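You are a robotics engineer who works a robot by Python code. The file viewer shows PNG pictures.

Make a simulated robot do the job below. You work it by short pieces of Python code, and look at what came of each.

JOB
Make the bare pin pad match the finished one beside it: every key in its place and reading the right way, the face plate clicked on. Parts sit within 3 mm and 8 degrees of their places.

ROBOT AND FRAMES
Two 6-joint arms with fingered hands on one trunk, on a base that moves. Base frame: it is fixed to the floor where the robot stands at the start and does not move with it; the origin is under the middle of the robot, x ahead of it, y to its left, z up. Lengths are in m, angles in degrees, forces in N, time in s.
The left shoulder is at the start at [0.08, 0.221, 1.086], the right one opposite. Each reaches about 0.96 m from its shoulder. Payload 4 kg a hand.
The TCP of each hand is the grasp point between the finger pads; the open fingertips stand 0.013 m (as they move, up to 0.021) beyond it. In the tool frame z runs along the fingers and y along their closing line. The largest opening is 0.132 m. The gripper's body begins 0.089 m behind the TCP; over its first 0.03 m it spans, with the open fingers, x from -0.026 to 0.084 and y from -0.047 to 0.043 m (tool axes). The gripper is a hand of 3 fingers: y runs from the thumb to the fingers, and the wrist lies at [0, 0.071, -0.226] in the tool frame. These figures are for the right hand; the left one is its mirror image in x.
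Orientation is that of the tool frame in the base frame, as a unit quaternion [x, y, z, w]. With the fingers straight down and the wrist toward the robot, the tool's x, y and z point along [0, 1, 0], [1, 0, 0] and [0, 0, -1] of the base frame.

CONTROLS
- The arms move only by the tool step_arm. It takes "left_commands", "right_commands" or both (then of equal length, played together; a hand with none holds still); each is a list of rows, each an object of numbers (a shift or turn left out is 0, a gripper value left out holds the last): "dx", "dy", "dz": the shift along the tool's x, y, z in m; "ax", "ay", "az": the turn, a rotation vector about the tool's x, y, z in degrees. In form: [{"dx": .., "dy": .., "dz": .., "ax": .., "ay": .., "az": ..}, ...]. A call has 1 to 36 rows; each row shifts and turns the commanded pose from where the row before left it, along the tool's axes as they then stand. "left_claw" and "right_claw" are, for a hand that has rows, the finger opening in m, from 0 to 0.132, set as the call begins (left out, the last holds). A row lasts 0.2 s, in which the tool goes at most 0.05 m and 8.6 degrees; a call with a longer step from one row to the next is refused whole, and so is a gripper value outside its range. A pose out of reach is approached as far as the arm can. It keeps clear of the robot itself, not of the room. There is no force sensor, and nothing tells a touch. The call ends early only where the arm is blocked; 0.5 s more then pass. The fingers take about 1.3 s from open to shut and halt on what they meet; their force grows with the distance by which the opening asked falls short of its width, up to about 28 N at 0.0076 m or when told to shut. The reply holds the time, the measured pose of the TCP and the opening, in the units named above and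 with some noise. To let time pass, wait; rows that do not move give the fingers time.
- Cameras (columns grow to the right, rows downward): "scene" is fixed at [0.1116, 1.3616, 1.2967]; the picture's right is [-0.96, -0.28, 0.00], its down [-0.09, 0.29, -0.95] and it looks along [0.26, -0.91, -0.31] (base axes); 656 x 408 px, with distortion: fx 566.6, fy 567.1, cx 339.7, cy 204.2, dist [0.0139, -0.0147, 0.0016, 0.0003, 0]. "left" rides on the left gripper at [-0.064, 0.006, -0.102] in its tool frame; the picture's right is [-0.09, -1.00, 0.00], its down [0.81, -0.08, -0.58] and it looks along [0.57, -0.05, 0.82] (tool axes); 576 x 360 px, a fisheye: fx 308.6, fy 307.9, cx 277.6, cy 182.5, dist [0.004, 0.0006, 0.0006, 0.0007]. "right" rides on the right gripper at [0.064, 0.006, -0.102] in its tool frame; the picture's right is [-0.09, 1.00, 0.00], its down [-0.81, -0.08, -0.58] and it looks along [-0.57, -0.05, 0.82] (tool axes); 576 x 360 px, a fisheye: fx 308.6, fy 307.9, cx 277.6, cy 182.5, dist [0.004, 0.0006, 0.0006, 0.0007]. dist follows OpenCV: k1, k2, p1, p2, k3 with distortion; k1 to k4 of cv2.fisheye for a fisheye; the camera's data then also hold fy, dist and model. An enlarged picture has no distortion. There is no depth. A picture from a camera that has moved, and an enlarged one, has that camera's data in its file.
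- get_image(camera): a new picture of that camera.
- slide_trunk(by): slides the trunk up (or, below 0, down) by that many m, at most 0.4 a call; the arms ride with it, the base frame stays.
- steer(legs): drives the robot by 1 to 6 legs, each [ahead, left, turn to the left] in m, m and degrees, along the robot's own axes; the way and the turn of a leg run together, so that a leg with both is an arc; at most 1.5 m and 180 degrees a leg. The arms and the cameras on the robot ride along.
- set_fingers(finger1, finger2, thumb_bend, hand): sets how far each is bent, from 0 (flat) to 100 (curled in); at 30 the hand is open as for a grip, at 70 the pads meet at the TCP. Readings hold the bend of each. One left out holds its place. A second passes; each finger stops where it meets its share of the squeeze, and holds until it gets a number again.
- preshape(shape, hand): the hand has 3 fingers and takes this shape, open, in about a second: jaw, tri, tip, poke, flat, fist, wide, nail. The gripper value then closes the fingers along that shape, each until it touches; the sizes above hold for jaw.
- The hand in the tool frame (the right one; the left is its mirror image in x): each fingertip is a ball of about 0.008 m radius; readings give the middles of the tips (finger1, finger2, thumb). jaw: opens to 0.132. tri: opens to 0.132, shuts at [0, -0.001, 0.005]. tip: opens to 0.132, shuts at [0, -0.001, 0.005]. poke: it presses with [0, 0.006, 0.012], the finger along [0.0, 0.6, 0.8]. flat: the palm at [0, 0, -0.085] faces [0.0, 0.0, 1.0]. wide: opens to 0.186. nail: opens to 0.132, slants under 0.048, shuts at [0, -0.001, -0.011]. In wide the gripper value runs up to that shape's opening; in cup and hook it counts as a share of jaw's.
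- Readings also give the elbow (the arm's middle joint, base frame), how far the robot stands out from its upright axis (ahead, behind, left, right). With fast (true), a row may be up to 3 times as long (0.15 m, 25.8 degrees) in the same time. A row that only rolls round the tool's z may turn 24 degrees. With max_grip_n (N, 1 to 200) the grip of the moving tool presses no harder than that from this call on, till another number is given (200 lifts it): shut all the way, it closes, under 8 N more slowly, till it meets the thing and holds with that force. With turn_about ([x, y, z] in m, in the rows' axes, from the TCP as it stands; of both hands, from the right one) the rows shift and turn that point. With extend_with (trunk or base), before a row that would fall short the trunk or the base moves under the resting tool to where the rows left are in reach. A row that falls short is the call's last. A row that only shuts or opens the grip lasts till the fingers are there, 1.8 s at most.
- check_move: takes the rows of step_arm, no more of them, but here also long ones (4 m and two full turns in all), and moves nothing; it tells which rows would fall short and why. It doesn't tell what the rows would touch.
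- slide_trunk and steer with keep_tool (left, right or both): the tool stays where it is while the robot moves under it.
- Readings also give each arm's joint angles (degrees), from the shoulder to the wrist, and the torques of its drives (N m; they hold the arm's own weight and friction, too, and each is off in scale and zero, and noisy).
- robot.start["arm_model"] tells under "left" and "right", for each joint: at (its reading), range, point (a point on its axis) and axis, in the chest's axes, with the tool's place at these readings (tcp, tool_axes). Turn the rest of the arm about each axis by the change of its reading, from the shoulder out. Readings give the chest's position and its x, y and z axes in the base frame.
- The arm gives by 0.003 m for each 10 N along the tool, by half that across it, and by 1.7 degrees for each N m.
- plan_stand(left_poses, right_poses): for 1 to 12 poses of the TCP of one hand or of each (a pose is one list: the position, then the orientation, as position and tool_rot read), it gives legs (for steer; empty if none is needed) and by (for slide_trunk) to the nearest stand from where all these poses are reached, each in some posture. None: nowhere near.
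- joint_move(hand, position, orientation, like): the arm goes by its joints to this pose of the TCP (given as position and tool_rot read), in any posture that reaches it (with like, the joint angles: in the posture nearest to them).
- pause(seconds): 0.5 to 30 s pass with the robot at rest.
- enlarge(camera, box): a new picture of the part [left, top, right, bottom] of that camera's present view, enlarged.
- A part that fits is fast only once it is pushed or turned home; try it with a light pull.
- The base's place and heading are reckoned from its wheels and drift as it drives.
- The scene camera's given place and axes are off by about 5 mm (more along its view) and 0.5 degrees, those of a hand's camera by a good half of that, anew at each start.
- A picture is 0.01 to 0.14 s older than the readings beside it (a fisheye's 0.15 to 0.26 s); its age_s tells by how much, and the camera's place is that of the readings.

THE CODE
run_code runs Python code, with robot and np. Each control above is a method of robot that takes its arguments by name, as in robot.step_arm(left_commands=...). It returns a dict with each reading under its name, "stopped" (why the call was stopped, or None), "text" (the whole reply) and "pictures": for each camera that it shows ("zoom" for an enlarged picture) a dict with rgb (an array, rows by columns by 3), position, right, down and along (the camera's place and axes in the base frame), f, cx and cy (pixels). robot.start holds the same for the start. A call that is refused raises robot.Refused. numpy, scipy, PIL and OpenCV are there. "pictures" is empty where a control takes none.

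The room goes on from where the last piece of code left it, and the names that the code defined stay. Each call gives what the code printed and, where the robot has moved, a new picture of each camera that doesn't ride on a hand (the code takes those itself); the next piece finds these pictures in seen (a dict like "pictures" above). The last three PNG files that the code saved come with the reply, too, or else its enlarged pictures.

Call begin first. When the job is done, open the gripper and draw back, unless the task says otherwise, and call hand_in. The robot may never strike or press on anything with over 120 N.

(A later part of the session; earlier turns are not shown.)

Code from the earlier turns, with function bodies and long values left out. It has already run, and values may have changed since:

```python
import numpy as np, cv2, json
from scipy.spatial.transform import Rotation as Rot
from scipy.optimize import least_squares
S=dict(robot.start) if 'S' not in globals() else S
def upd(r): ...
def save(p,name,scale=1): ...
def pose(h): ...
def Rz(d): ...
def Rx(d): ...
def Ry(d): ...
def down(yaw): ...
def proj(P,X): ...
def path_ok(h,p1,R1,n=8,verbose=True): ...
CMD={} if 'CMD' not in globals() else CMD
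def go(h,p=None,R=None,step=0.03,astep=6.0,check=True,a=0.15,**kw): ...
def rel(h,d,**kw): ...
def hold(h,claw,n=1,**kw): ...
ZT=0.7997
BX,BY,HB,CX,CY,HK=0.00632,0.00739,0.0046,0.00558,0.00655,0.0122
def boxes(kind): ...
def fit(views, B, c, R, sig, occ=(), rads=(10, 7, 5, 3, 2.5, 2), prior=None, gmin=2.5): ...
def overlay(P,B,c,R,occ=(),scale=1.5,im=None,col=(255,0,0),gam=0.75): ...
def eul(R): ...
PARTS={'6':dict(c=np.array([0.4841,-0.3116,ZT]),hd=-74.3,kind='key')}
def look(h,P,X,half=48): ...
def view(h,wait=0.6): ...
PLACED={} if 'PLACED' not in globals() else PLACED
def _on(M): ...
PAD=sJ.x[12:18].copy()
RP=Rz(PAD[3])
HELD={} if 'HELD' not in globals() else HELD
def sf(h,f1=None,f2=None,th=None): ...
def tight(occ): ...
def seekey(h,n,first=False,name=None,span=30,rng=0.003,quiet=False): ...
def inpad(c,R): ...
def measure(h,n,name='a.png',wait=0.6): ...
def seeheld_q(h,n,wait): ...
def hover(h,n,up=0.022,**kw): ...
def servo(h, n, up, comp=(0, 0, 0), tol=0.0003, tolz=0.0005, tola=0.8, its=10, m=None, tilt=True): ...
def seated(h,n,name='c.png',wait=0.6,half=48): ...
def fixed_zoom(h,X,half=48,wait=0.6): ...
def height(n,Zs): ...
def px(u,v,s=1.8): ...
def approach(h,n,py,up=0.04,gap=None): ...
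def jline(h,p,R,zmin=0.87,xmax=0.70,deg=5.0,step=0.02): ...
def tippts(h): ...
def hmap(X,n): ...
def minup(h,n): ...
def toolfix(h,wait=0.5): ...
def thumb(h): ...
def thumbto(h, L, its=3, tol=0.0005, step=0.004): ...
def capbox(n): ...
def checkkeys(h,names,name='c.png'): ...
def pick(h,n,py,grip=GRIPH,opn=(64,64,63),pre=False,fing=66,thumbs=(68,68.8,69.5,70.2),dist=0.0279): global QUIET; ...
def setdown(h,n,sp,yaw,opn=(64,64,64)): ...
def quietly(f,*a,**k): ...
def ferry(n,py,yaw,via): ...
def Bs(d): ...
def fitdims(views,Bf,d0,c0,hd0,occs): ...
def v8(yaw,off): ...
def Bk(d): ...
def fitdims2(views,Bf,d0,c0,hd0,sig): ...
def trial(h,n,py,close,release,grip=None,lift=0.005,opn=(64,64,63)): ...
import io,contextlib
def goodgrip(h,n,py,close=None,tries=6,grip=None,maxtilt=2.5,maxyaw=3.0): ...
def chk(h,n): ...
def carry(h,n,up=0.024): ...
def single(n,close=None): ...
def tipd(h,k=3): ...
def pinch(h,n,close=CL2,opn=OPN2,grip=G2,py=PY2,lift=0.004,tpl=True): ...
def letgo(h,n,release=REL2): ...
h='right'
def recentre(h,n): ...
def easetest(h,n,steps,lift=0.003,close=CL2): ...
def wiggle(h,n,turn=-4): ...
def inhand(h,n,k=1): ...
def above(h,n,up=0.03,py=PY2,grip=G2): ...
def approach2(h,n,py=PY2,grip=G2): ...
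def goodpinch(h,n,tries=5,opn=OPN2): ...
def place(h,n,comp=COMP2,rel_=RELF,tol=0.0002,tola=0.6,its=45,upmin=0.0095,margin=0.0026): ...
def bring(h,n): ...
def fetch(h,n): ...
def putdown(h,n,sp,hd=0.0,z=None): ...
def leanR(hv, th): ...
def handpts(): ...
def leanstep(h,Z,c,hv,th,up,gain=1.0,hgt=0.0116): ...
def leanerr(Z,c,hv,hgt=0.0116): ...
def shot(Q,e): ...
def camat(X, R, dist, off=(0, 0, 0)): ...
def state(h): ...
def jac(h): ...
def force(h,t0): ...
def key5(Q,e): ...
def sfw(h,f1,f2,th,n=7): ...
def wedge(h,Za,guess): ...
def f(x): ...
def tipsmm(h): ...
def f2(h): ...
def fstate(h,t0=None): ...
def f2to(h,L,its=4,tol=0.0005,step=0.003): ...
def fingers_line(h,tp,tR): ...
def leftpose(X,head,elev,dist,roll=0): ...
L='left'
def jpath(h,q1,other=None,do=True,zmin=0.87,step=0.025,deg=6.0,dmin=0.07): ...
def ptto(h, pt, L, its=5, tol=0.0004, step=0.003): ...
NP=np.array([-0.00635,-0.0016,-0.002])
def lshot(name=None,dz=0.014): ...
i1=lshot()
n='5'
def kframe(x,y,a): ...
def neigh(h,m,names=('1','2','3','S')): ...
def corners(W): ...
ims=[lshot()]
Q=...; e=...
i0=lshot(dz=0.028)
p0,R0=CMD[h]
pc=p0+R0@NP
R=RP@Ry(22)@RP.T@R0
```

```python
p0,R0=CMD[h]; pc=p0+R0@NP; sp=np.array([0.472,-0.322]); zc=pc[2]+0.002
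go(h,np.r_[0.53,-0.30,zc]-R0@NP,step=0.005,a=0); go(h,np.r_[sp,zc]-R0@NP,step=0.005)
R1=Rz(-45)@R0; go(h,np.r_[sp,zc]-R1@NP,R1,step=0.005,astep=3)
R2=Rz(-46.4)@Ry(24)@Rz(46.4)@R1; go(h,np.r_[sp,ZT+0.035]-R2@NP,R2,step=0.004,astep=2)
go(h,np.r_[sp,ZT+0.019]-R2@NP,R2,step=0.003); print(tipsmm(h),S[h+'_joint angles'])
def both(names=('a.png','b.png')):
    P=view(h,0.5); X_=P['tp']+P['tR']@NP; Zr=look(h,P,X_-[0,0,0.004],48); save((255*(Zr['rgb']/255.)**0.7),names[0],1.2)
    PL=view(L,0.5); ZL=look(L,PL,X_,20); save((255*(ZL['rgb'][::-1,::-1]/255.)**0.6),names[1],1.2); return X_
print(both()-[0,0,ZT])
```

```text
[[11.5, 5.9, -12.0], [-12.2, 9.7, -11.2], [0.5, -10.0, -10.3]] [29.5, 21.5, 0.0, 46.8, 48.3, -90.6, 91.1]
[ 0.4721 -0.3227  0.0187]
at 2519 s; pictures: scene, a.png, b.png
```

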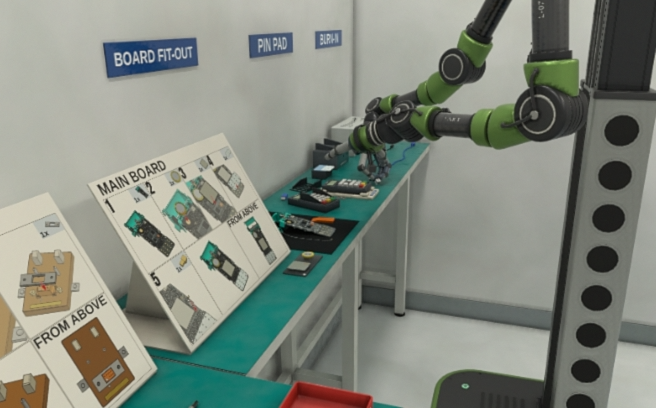

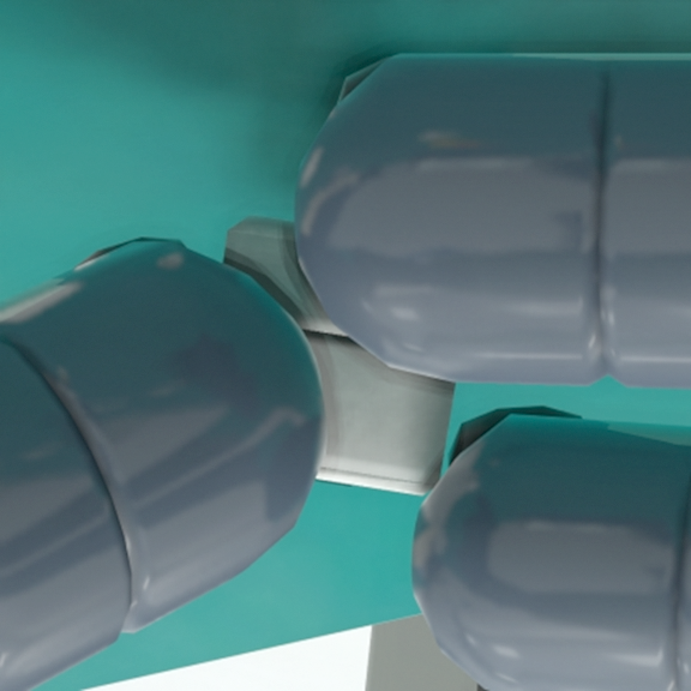

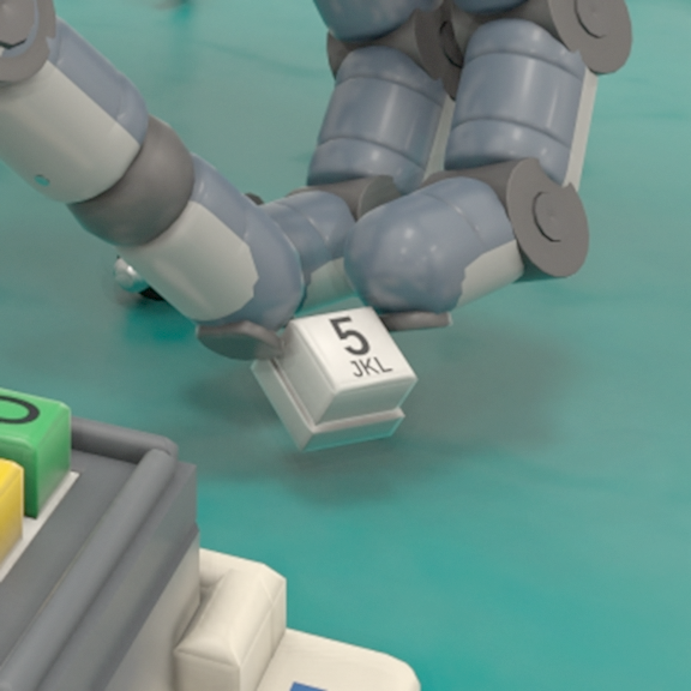

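```python
rel(h,[0,0,-0.0057],step=0.001); print(both()-[0,0,ZT])
hold(h,0.02,n=3); upd(robot.pause(seconds=0.7)); both(('a.png','c.png'))
rel(h,[0,0,0.04],step=0.004)
PARTS[n].update(c=np.r_[sp+[0.001,0.0],ZT],hd=-46.0); R=down(-46-75); go(h,np.r_[sp,ZT+0.045]-R@NP,R,step=0.005,astep=3)
hold(h,0.04,n=3); Z,c,loc,q=seekey(h,n,True,'a.png',span=30)
```

```text
[ 0.4721 -0.3221  0.0123]
  5 at [ 0.4765 -0.3258  0.8008] hd -42.3 in tool [-2.21  0.99 42.59] rel yaw -78.8 inl 0.82 249
at 2531 s; pictures: scene, b.png, c.png, a.png
```

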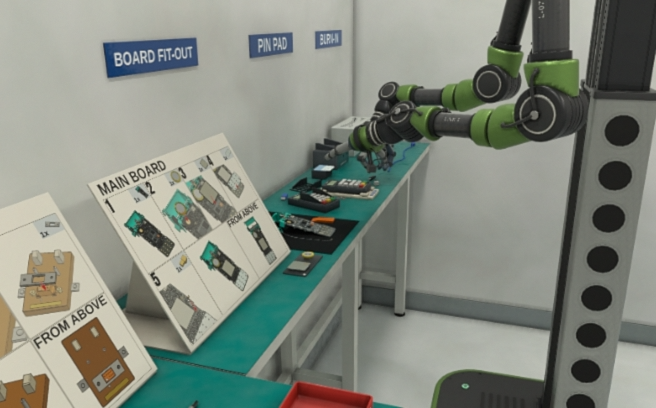

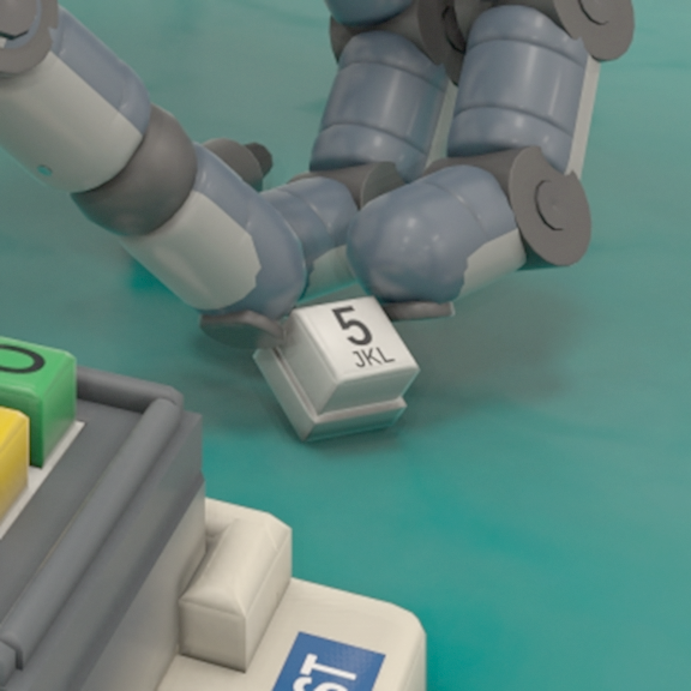

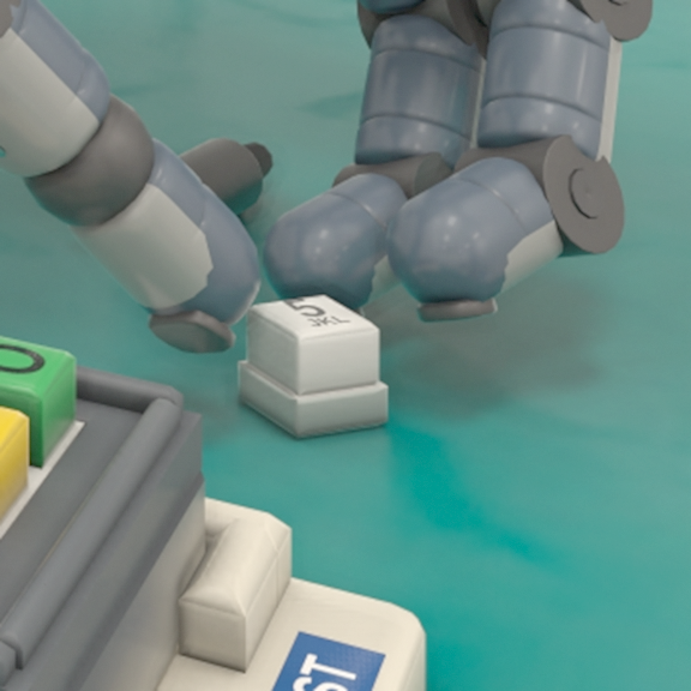

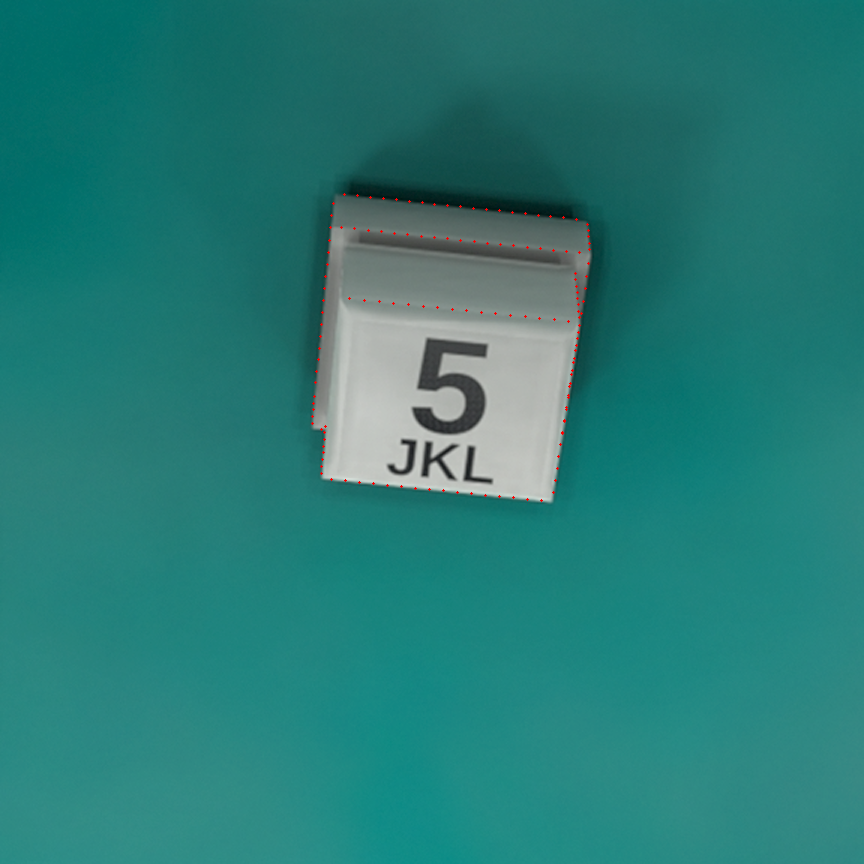

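```python
src='''
def fingers_nail(h,tp,tR):
    occ=[]
    for i,t in enumerate(np.array(S[h+'_fingertips'])):
        t=np.array([[0.012,-0.012,0][i],t[1],t[2]])
        if i<2: pts=[t,t+[0,0.024,-0.007],np.array([t[0],max(0.05,t[1]+0.036),-0.045]),np.array([t[0],0.028,-0.085])]; rr=[0.0092,0.011,0.014,0.013]
        else: pts=[t,t+[0,-0.02,-0.014],np.array([0,min(-0.05,t[1]-0.036),-0.045]),np.array([0,-0.032,-0.085])]; rr=[0.0102,0.011,0.015,0.014]
        for k in range(3):
            for s in np.linspace(0,1,6): occ.append((tp+tR@(pts[k]+(pts[k+1]-pts[k])*s),rr[k]+(rr[k+1]-rr[k])*s))
        occ.append((tp+tR@(t+[0,0,0.008]),0.0062))
    return occ
RN=down(-75)@Rx(2.5)
def nailstep(h,Z,c,hd,up,gain=1.0,hgt=0.0099):
    R=Rz(hd)@RN; d=(c+[0,0,hgt+up]-R@NP)-Z['tp']; dR=Rot.from_rotvec(gain*Rot.from_matrix(R@Z['tR'].T).as_rotvec()).as_matrix()
    go(h,CMD[h][0]+gain*d,dR@CMD[h][1],step=0.004,a=0,check=False)
def nailerr(Z,c,hd,hgt=0.0099): return Rz(-hd)@(Z['tp']+Z['tR']@NP-c-[0,0,hgt])
def naildown(h,n,ups=(0.015,0.005),hgt=0.0099):
    v=PARTS[n]; Z,c,loc,q=seekey(h,n,True,'a.png',quiet=True)
    for up in ups: nailstep(h,Z,c,v['hd'],up,hgt=hgt); Z,c,loc,q=seekey(h,n,False,'a.png',quiet=True); assert q['inl']>0.5
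    for it in range(10):
        nailstep(h,Z,c,v['hd'],0,0.75,hgt); Z,c,loc,q=seekey(h,n,False,'a.png',quiet=True); assert q['inl']>0.45; e=nailerr(Z,c,v['hd'],hgt)
        if abs(e[0])<0.0004 and abs(e[1])<0.0007 and abs(e[2])<0.0003: break
    print('  off',(e*1e3).round(2),'looks',it+1,q['inl'],q['n'])
    HELD[h]=(Z['tR'].T@(c-Z['tp']),Z['tR'].T@Rz(v['hd'])); return Z,c
'''
open('lib21.py','w').write(src); exec(src); fingers=fingers_nail
hold(h,0.016,n=3); upd(robot.pause(seconds=1.0)); Z,c=naildown(h,n); l0=HELD[h]; print(l0[0]*1e3)
hold(h,0.0,n=1,max_grip_n=5); upd(robot.pause(seconds=1.5)); print(tipsmm(h))
rel(h,[0,0,0.004],step=0.001); print(tipsmm(h)); both(('b.png','c.png'))
```

```text
off [-0.3  -0.31 -0.19] looks 2 0.77 232
[-6.032  -1.3695  7.7099]
[[12.4, 5.0, -11.7], [-11.9, 10.4, -10.7], [0.3, -9.7, -11.6]]
[[12.4, 5.0, -11.7], [-11.7, 11.4, -9.0], [0.3, -9.7, -11.6]]
at 2546 s; pictures: scene, a.png, b.png, c.png
```

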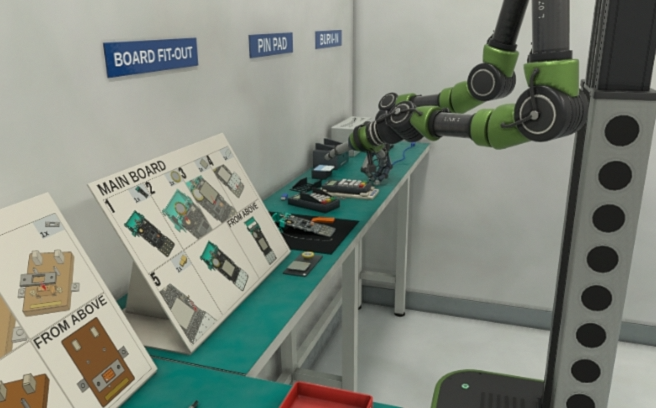

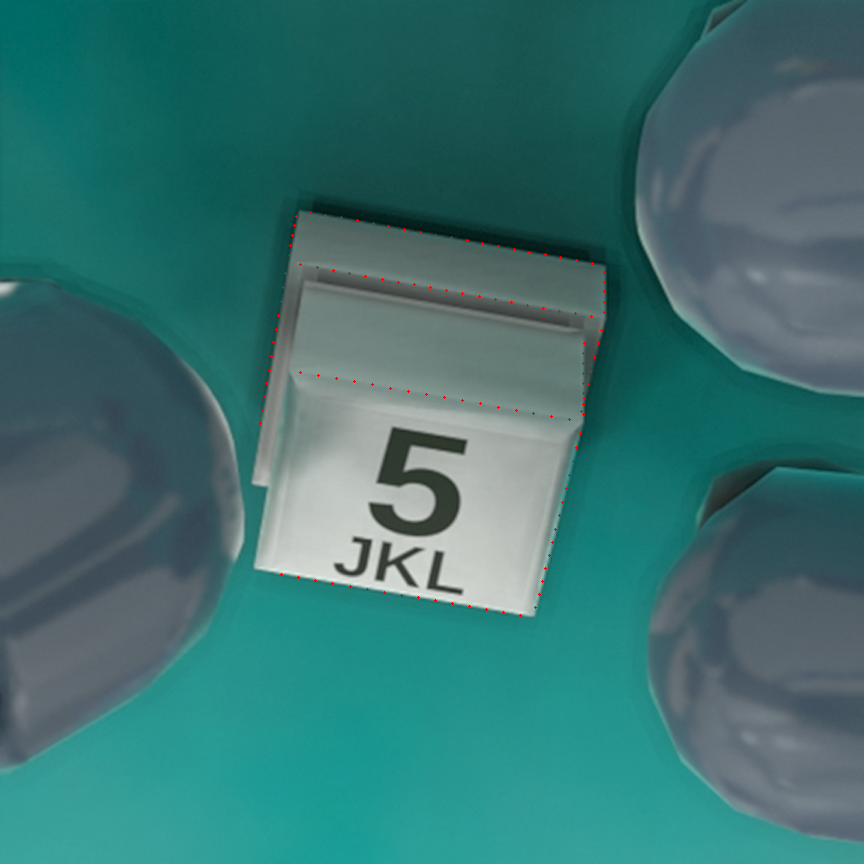

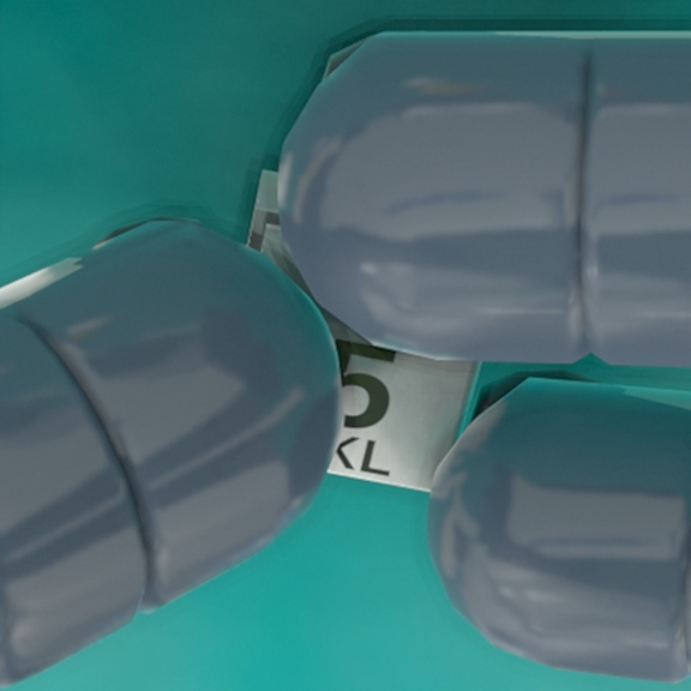

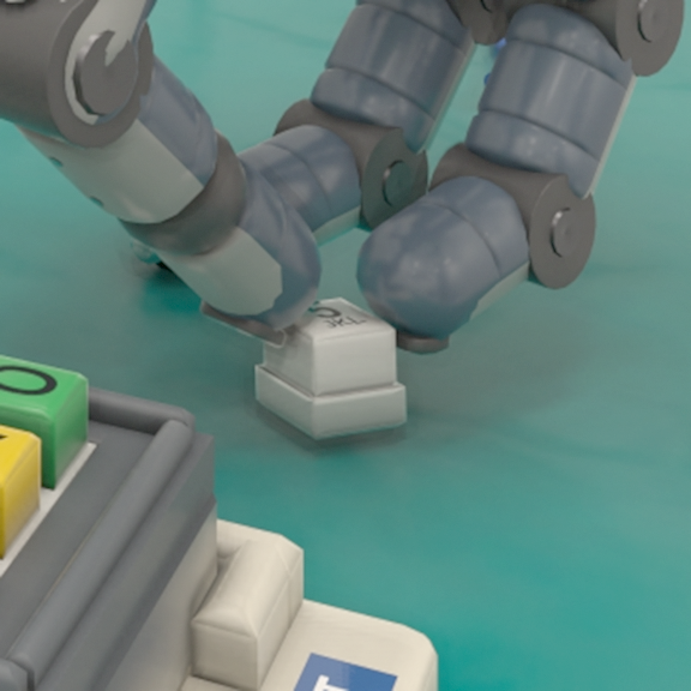

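```python
rel(h,[0,0,0.007],step=0.002)
sfw(h,3,None,None,n=6); print(tipsmm(h)); both(('b.png','c.png')); P=view(h,0.5); save(P,'a.png',1.4)
```

```text
fingers [39.0, 74.0, 58.0] [[12.2, 60.1, -0.6], [-11.8, 9.5, -9.3], [0.0, -10.6, -11.8]]
[[12.2, 60.1, -0.6], [-11.8, 9.5, -9.3], [0.0, -10.6, -11.8]]
at 2555 s; pictures: scene, b.png, c.png, a.png
```

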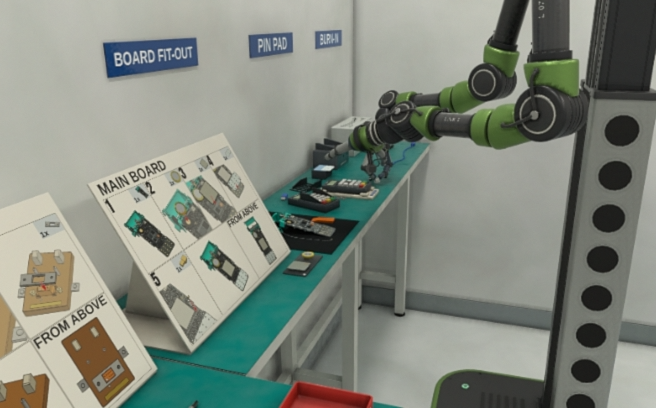

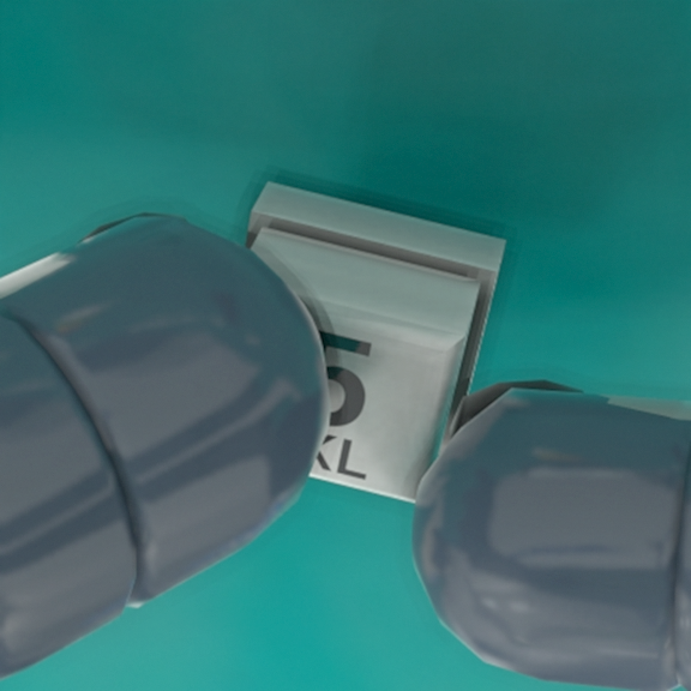

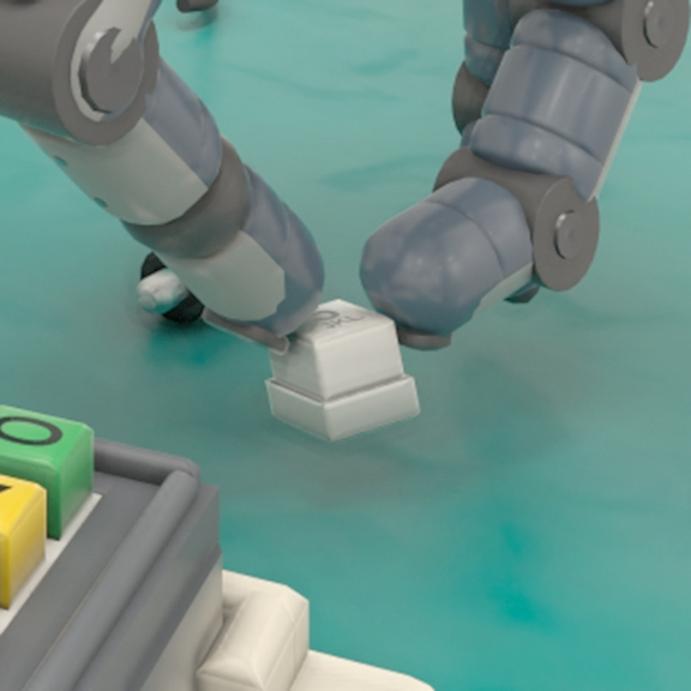

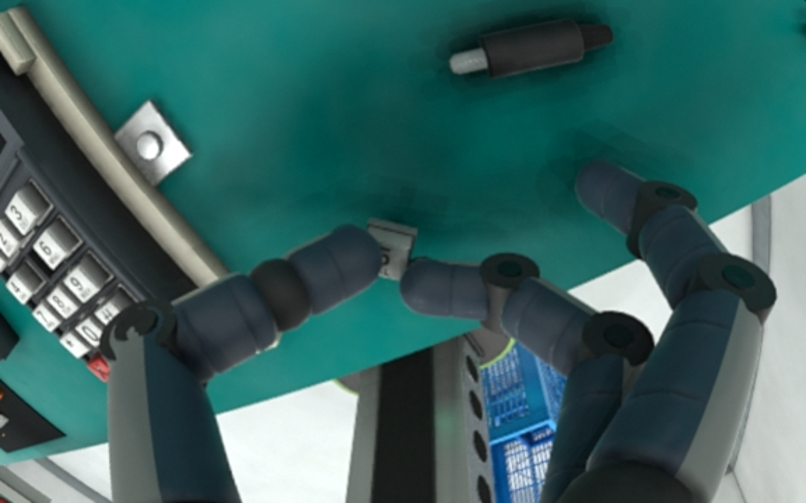

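```python
src='''
def heldnail(h,n,name='a.png',rads=(10,7,5,3,2),sig=(.0015,.0015,.001,6,6,6),wait=0.5):
    P=view(h,wait); cl,Rl=HELD[h]; Z=look(h,P,P['tp']+P['tR']@(cl-[0,0,0.005]),48); tp,tR=Z['tp'],Z['tR']; occ=tight(fingers(h,tp,tR))
    c,R,q=fit([Z],boxes('key'),tp+tR@cl,tR@Rl,np.array(sig),occ=occ,rads=rads)
    if name: save(overlay(Z,boxes('key'),c,R,occ),name)
    return P,Z,c,R,q
'''
open('lib21.py','a').write(src); exec(src)
P=view(h,0.5); X_=P['tp']+P['tR']@NP; Zr=look(h,P,X_-[0,0,0.004],48); PL=view(L,0.5); ZL=look(L,PL,X_,20)
tp,tR=Zr['tp'],Zr['tR']; occ=tight(fingers(h,tp,tR))
obsR=[((BX,BY,0),(268,183)),((BX,-BY,0),(505,240)),((BX,BY,HB),(253,212)),((BX,-BY,HB),(499,272)),((CX,-CY,HK),(467,337))]
obsL=[((-BX,BY,0),(332,441)),((-BX,-BY,0),(421,413)),((BX,BY,0),(271,414)),((-BX,BY,HB),(324,402)),((-BX,-BY,HB),(414,378)),((BX,BY,HB),(264,381)),((-CX,CY,HK),(311,343)),((-CX,-CY,HK),(394,321)),((CX,-CY,HK),(338,299))]
cK=tp+tR@l0[0]; RK=tR@l0[1]
def f(x):
    R=RK@Rot.from_euler('ZYX',x[3:6],degrees=True).as_matrix(); c=cK+RK@x[:3]*1e-3
    r=[proj(Zr,c+R@np.array(X))[0]-((np.array(uv)+0.5)/1.2-0.5) for X,uv in obsR]
    r+=[proj(ZL,c+R@np.array(X))[0]+x[6:8]-(575-((np.array(uv)+0.5)/1.2-0.5)) for X,uv in obsL]
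    return np.r_[np.concatenate(r),x[6:8]/30]
s=least_squares(f,np.zeros(8),loss='soft_l1'); print(s.x.round(2),s.fun.round(1))
R=RK@Rot.from_euler('ZYX',s.x[3:6],degrees=True).as_matrix(); c=cK+RK@s.x[:3]*1e-3; HELD[h]=(tR.T@(c-tp),tR.T@R)
P,Z,c,R,q=heldnail(h,n,rads=(6,4,3,2)); print((RK.T@(c-cK)*1e3).round(2),eul(RK.T@R).round(1),q)
```

```text
[-1.78 -1.34 -1.12 -0.37  7.07 -7.61 -0.18  3.23] [ 0.4 -0.1  0.6  0.3 -0.3  0.5 -1.   0.1  0.2 -0.8  1.2  0.8  0.9  0.4 -0.2 -0.1  0.2 -1.5  0.7  1.  -0.5  1.5 -2.5 -1.2  0.2  0.  -2.2 -2.5 -0.   0.1]
[-1.32 -1.32 -0.53] [-0.1  6.7 -8.6] {'inl': 0.99, 'n': 137, 'sd': array([0.2196, 0.1212, 0.4375, 0.7722, 0.5031, 0.4416])}
at 2557 s; pictures: scene, a.png
```

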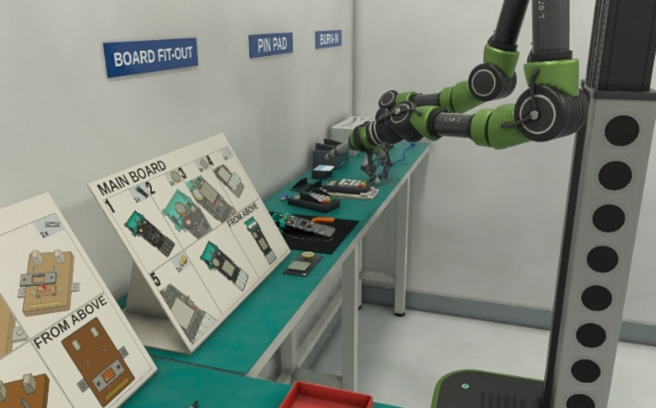

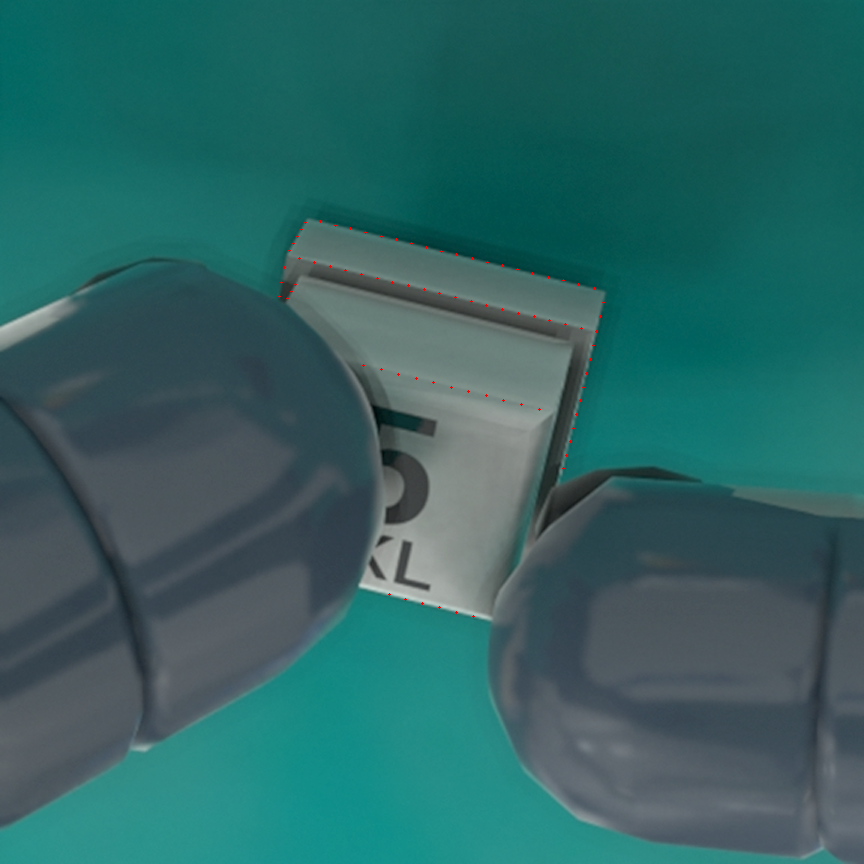

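```python
def relpose(tag_=''):
    P,Z,c,R,q=heldnail(h,n,rads=(14,10,7,5,3,2)); tp,tR=Z['tp'],Z['tR']; HELD[h]=(tR.T@(c-tp),tR.T@R)
    print(tag_,'in tool',(HELD[h][0]*1e3).round(2),'vs level grip',eul(l0[1].T@HELD[h][1]).round(1),'world pitch,roll',eul(R)[1:].round(1),'up %.1f'%((c[2]-ZT)*1e3),'NP up %.1f'%(((tp+tR@NP)[2]-ZT)*1e3),q['inl'],q['n']); return c,R,q
print(tipsmm(h))
for i in range(8):
    with contextlib.redirect_stdout(io.StringIO()): sf(h,3,None,None)
    print(S[h+'_bend'],tipsmm(h))
    if S[h+'_fingertips'][0][2]<-0.007: break
relpose()
```

```text
[[12.2, 61.2, -1.1], [-11.8, 9.5, -9.3], [0.0, -10.6, -11.8]]
[36.0, 74.0, 58.0] [[11.5, 64.8, -0.1], [-11.8, 9.5, -9.3], [0.0, -10.6, -11.8]]
[34.0, 74.0, 58.0] [[11.0, 67.2, 0.0], [-11.8, 9.5, -9.3], [0.0, -10.6, -11.8]]
[32.0, 74.0, 58.0] [[12.3, 70.8, -0.5], [-11.8, 9.5, -9.3], [0.0, -10.6, -11.8]]
[30.0, 74.0, 58.0] [[12.1, 74.0, 0.2], [-11.8, 9.5, -9.3], [0.0, -10.6, -11.8]]
[28.0, 74.0, 58.0] [[11.7, 77.1, -1.1], [-11.8, 9.5, -9.3], [0.0, -10.6, -11.8]]
[24.0, 74.0, 58.0] [[11.7, 81.4, -1.6], [-11.8, 9.5, -9.3], [0.0, -10.6, -11.8]]
[21.0, 74.0, 58.0] [[12.1, 84.4, -1.5], [-11.8, 9.5, -9.3], [0.0, -10.6, -11.8]]
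[20.0, 74.0, 58.0] [[12.1, 85.2, -3.3], [-11.8, 9.5, -9.3], [0.0, -10.6, -11.8]]
 in tool [-7.67 -0.42  8.18] vs level grip [-0.   6.8 -8.6] world pitch,roll [ 6.9 -8.7] up 9.6 NP up 19.8 0.98 137
at 2565 s; pictures: scene, a.png
```

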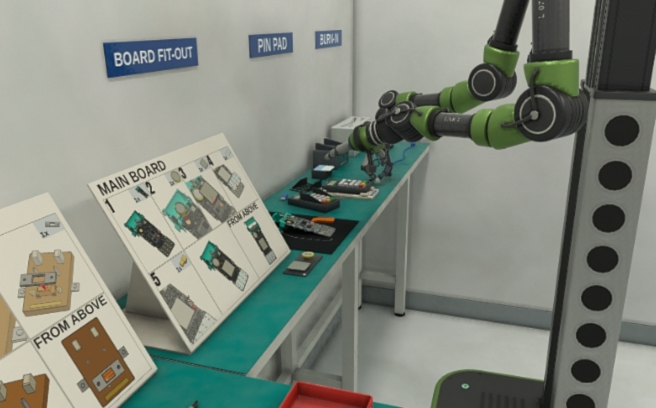

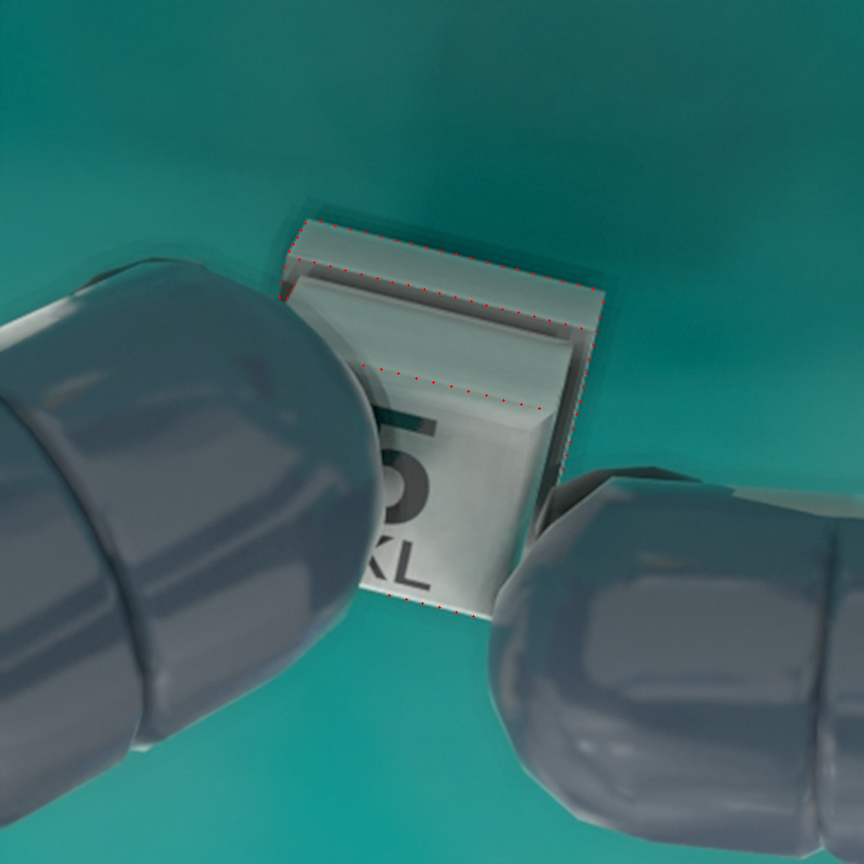

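```python
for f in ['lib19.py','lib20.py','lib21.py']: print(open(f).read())
import inspect
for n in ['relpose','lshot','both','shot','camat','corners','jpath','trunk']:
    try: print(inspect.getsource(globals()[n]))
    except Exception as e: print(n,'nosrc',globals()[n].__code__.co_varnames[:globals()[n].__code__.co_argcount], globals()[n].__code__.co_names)
```

```text
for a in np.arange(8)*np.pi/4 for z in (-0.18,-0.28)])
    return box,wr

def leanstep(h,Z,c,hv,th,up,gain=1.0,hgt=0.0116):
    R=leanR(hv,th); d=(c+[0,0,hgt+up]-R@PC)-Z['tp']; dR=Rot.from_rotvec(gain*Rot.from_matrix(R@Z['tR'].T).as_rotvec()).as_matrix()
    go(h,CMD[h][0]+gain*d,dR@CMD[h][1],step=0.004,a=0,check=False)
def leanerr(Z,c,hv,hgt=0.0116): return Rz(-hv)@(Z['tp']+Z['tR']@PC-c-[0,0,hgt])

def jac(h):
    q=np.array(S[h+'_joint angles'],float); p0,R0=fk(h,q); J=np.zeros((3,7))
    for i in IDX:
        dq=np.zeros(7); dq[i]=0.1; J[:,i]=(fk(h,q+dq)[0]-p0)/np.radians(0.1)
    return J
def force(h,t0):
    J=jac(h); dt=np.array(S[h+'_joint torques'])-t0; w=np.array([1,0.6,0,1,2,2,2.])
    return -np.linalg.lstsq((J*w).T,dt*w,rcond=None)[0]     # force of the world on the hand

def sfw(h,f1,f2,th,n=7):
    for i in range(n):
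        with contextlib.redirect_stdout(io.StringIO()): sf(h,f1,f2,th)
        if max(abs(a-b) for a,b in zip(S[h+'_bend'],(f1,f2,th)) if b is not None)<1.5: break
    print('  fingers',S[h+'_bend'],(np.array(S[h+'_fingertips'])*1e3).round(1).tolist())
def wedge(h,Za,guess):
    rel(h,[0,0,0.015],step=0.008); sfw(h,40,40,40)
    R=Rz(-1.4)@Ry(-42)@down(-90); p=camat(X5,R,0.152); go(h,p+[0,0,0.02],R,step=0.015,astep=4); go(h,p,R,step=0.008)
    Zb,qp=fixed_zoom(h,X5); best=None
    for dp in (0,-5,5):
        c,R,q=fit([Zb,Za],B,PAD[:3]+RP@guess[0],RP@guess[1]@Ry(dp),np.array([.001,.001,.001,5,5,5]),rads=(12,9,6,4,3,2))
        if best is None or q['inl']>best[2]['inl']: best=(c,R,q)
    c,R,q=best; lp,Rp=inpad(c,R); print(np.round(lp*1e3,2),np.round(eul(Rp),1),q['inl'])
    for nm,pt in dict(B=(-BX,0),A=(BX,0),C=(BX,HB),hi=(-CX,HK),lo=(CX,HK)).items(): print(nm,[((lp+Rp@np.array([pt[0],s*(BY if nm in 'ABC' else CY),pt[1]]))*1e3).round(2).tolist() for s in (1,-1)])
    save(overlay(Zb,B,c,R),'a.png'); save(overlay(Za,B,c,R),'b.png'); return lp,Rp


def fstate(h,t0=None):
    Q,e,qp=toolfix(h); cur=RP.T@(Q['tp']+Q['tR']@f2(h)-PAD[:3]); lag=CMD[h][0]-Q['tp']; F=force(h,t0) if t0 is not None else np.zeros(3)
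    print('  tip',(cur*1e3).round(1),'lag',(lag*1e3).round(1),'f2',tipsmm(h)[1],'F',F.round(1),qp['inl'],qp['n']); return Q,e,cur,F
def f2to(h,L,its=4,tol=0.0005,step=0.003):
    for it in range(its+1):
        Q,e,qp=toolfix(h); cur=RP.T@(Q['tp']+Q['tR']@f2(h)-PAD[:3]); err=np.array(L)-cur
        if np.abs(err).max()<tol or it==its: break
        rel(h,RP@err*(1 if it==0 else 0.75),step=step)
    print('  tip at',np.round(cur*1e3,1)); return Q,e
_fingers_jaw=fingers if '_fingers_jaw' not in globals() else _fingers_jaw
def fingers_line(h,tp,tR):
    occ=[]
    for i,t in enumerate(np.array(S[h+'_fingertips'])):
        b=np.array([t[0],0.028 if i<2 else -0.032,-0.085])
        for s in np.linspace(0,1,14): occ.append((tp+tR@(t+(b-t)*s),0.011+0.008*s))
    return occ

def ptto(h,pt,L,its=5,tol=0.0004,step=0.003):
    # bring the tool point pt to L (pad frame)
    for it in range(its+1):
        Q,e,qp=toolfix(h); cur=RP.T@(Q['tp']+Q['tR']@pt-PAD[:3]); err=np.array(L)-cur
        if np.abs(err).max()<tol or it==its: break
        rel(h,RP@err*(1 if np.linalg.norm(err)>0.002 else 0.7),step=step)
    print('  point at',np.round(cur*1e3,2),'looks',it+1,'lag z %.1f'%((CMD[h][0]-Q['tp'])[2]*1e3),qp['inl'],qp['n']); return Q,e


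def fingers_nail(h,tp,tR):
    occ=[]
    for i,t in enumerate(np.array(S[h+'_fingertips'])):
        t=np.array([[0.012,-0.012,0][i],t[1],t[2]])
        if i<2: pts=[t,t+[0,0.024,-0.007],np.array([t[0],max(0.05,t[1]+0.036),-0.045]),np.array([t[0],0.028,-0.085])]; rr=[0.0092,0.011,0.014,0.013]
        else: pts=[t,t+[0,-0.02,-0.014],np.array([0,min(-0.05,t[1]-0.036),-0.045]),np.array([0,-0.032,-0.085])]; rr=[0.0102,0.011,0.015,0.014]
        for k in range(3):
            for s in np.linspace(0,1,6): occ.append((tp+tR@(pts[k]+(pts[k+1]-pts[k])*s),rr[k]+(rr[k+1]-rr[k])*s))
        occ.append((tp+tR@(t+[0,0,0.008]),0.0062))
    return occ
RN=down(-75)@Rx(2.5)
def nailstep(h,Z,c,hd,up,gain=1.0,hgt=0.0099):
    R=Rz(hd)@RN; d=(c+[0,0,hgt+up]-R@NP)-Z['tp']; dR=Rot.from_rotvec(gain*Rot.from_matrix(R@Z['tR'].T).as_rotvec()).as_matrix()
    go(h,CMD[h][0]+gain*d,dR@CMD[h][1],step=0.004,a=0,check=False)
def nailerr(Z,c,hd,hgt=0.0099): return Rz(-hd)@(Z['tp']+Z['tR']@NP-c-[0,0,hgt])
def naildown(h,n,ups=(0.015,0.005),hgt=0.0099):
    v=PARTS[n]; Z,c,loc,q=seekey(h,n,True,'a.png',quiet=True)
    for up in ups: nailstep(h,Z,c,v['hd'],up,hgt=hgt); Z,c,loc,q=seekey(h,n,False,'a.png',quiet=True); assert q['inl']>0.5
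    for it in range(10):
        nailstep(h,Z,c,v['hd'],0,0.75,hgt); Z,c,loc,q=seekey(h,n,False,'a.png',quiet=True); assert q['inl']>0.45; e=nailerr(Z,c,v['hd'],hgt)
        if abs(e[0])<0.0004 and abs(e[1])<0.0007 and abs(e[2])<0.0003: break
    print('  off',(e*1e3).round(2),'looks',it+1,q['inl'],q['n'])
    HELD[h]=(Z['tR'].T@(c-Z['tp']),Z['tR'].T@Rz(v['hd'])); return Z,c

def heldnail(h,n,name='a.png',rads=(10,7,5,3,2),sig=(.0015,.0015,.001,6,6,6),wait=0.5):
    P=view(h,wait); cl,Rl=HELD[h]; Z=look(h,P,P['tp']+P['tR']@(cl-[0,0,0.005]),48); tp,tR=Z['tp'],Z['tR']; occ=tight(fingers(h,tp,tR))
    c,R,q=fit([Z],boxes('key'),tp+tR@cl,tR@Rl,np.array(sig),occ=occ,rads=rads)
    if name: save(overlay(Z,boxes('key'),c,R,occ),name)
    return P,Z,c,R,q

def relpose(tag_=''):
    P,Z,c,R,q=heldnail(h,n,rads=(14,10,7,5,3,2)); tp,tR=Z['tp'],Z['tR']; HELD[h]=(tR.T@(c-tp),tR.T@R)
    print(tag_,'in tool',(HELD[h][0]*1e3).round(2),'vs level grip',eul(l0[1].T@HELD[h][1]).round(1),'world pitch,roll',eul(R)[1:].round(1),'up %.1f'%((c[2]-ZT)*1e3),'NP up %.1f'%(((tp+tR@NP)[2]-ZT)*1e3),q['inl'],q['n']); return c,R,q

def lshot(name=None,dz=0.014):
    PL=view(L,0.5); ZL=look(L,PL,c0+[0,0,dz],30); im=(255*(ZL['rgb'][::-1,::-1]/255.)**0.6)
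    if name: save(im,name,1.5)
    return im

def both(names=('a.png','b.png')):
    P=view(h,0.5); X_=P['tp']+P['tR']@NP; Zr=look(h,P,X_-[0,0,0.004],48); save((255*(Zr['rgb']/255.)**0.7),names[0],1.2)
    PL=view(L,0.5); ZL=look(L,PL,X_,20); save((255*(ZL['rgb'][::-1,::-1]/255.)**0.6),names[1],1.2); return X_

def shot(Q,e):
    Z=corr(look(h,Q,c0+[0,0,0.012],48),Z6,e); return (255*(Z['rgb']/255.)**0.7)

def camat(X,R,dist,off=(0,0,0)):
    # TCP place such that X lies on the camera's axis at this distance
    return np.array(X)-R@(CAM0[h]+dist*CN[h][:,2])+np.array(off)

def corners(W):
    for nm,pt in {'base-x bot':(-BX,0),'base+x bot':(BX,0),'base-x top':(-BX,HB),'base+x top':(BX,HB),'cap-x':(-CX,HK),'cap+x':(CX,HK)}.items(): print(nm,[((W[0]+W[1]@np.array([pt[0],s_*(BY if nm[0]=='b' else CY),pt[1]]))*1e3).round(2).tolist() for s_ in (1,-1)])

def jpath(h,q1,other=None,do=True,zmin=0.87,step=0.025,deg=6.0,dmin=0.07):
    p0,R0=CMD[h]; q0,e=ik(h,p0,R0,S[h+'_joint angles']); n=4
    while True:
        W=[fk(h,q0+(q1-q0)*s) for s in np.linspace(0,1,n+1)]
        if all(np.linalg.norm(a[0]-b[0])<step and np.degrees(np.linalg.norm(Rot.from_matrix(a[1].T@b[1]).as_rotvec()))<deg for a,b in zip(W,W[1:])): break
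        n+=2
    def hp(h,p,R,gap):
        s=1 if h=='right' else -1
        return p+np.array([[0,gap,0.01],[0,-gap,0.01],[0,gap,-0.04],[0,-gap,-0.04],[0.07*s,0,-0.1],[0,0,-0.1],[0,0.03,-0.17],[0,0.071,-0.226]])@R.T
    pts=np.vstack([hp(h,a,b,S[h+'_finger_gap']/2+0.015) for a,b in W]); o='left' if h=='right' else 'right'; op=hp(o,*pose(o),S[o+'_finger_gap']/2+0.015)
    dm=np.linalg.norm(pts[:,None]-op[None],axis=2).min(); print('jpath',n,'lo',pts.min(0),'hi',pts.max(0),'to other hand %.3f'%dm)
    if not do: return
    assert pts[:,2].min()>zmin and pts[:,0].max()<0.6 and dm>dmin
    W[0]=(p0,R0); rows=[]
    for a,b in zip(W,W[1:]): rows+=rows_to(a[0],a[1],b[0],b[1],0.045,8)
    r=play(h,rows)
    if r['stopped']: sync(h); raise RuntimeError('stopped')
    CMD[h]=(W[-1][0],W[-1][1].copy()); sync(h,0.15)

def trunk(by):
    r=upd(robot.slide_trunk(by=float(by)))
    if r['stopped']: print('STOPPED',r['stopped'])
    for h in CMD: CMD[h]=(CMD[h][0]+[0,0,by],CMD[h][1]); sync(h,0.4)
at 2565 s; pictures: none, as the robot has not moved
```

```python
print(h,n,L,PLACED.keys(),S['right_bend'],tipsmm(h),S['right_finger_gap'])
print(pose('right')[0],CMD['right'][0],pose('left')[0],S['right_joint angles'])
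print('l0',l0[0]*1e3,eul(l0[1]), 'NP',NP)
both(('b.png','c.png'))
c,R,q=relpose('now')
print(c,eul(R),q)
```

```text
right trunk left dict_keys(['6', '7', 'S', 'C', '3', '1', '4', '2', '8', '9', '5']) [20.0, 74.0, 58.0] [[12.1, 85.2, -3.3], [-11.8, 9.5, -9.3], [0.0, -10.6, -11.8]] 0.0817
[ 0.48   -0.3298  0.8194] [ 0.4794 -0.33    0.8205] [ 0.4719 -0.0535  0.951 ] [26.5, 5.3, 0.0, 74.7, 43.2, -81.8, 83.5]
l0 [-6.032  -1.3695  7.7099] [ 15.1418   0.4096 177.3746] NP [-0.0063 -0.0016 -0.002 ]
now in tool [-7.59 -0.42  8.04] vs level grip [-0.1  6.9 -8.4] world pitch,roll [ 7.  -8.5] up 9.7 NP up 19.8 0.99 137
[ 0.4743 -0.3259  0.8109] [-42.5732   6.9753  -8.4935] {'inl': 0.99, 'n': 137, 'sd': array([0.2152, 0.12  , 0.4288, 0.752 , 0.4935, 0.4353])}
at 2566 s; pictures: scene, b.png, c.png, a.png
```

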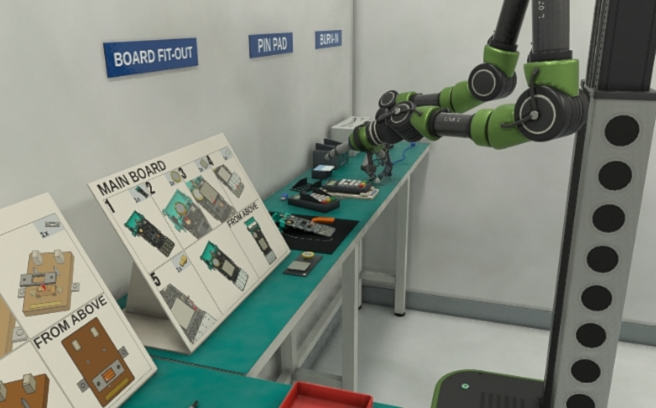

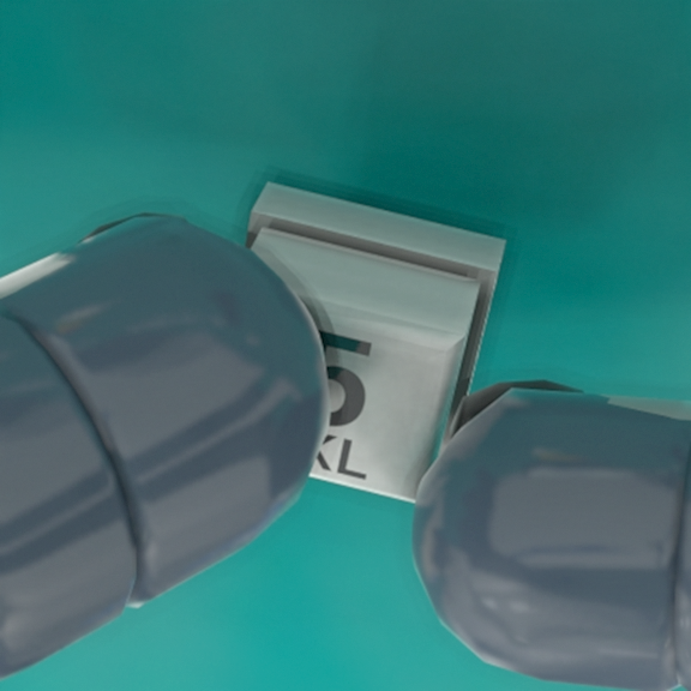

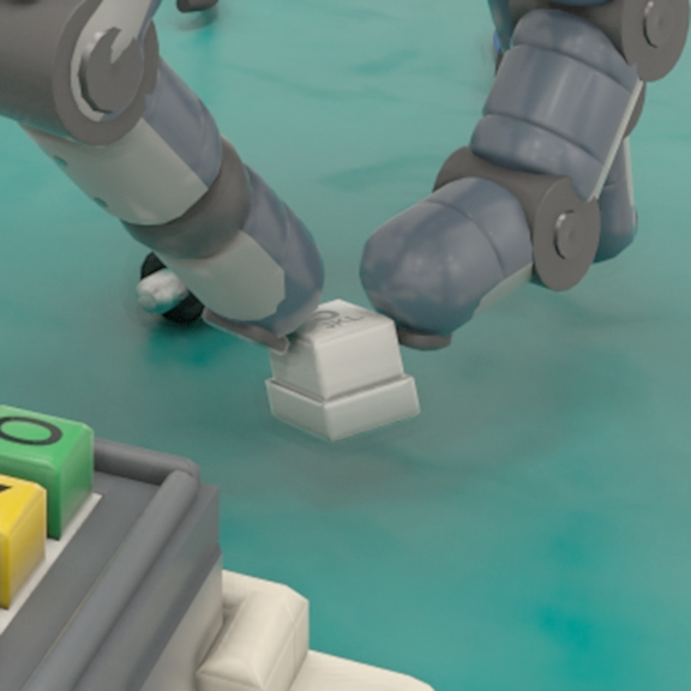

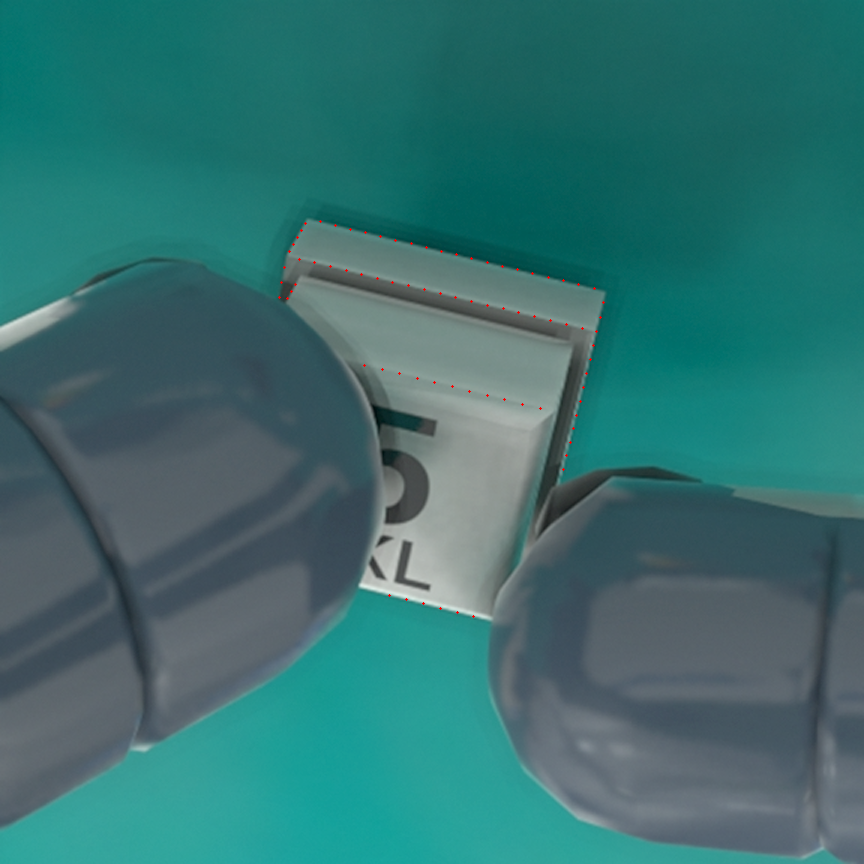

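```python
PLACED.pop('5',None)
rel(h,[0,0,-0.0065],step=0.002); c,R,q=relpose('dn')
for i in range(8):
    Z=view(h,0.3); npz=(Z['tp']+Z['tR']@NP)[2]-ZT
    if npz<0.0102: break
    rel(h,[0,0,-0.0007],step=0.001); c,R,q=relpose('dn')
    if np.abs(eul(R)[1:]).max()<1.0: break
both(('b.png','c.png'));print(tipsmm(h),S['right_bend'])
```

```text
dn in tool [-7.58 -0.43  8.  ] vs level grip [-0.1  7.  -8.4] world pitch,roll [ 7.  -8.4] up 4.8 NP up 14.9 0.99 137
Traceback (most recent call last):
  File "code195", line 4, in <module>
    Z=view(h,0.3); npz=(Z['tp']+Z['tR']@NP)[2]-ZT
Refused: 0.3 is not a number from 0.5 to 30
at 2568 s; pictures: scene, a.png
```

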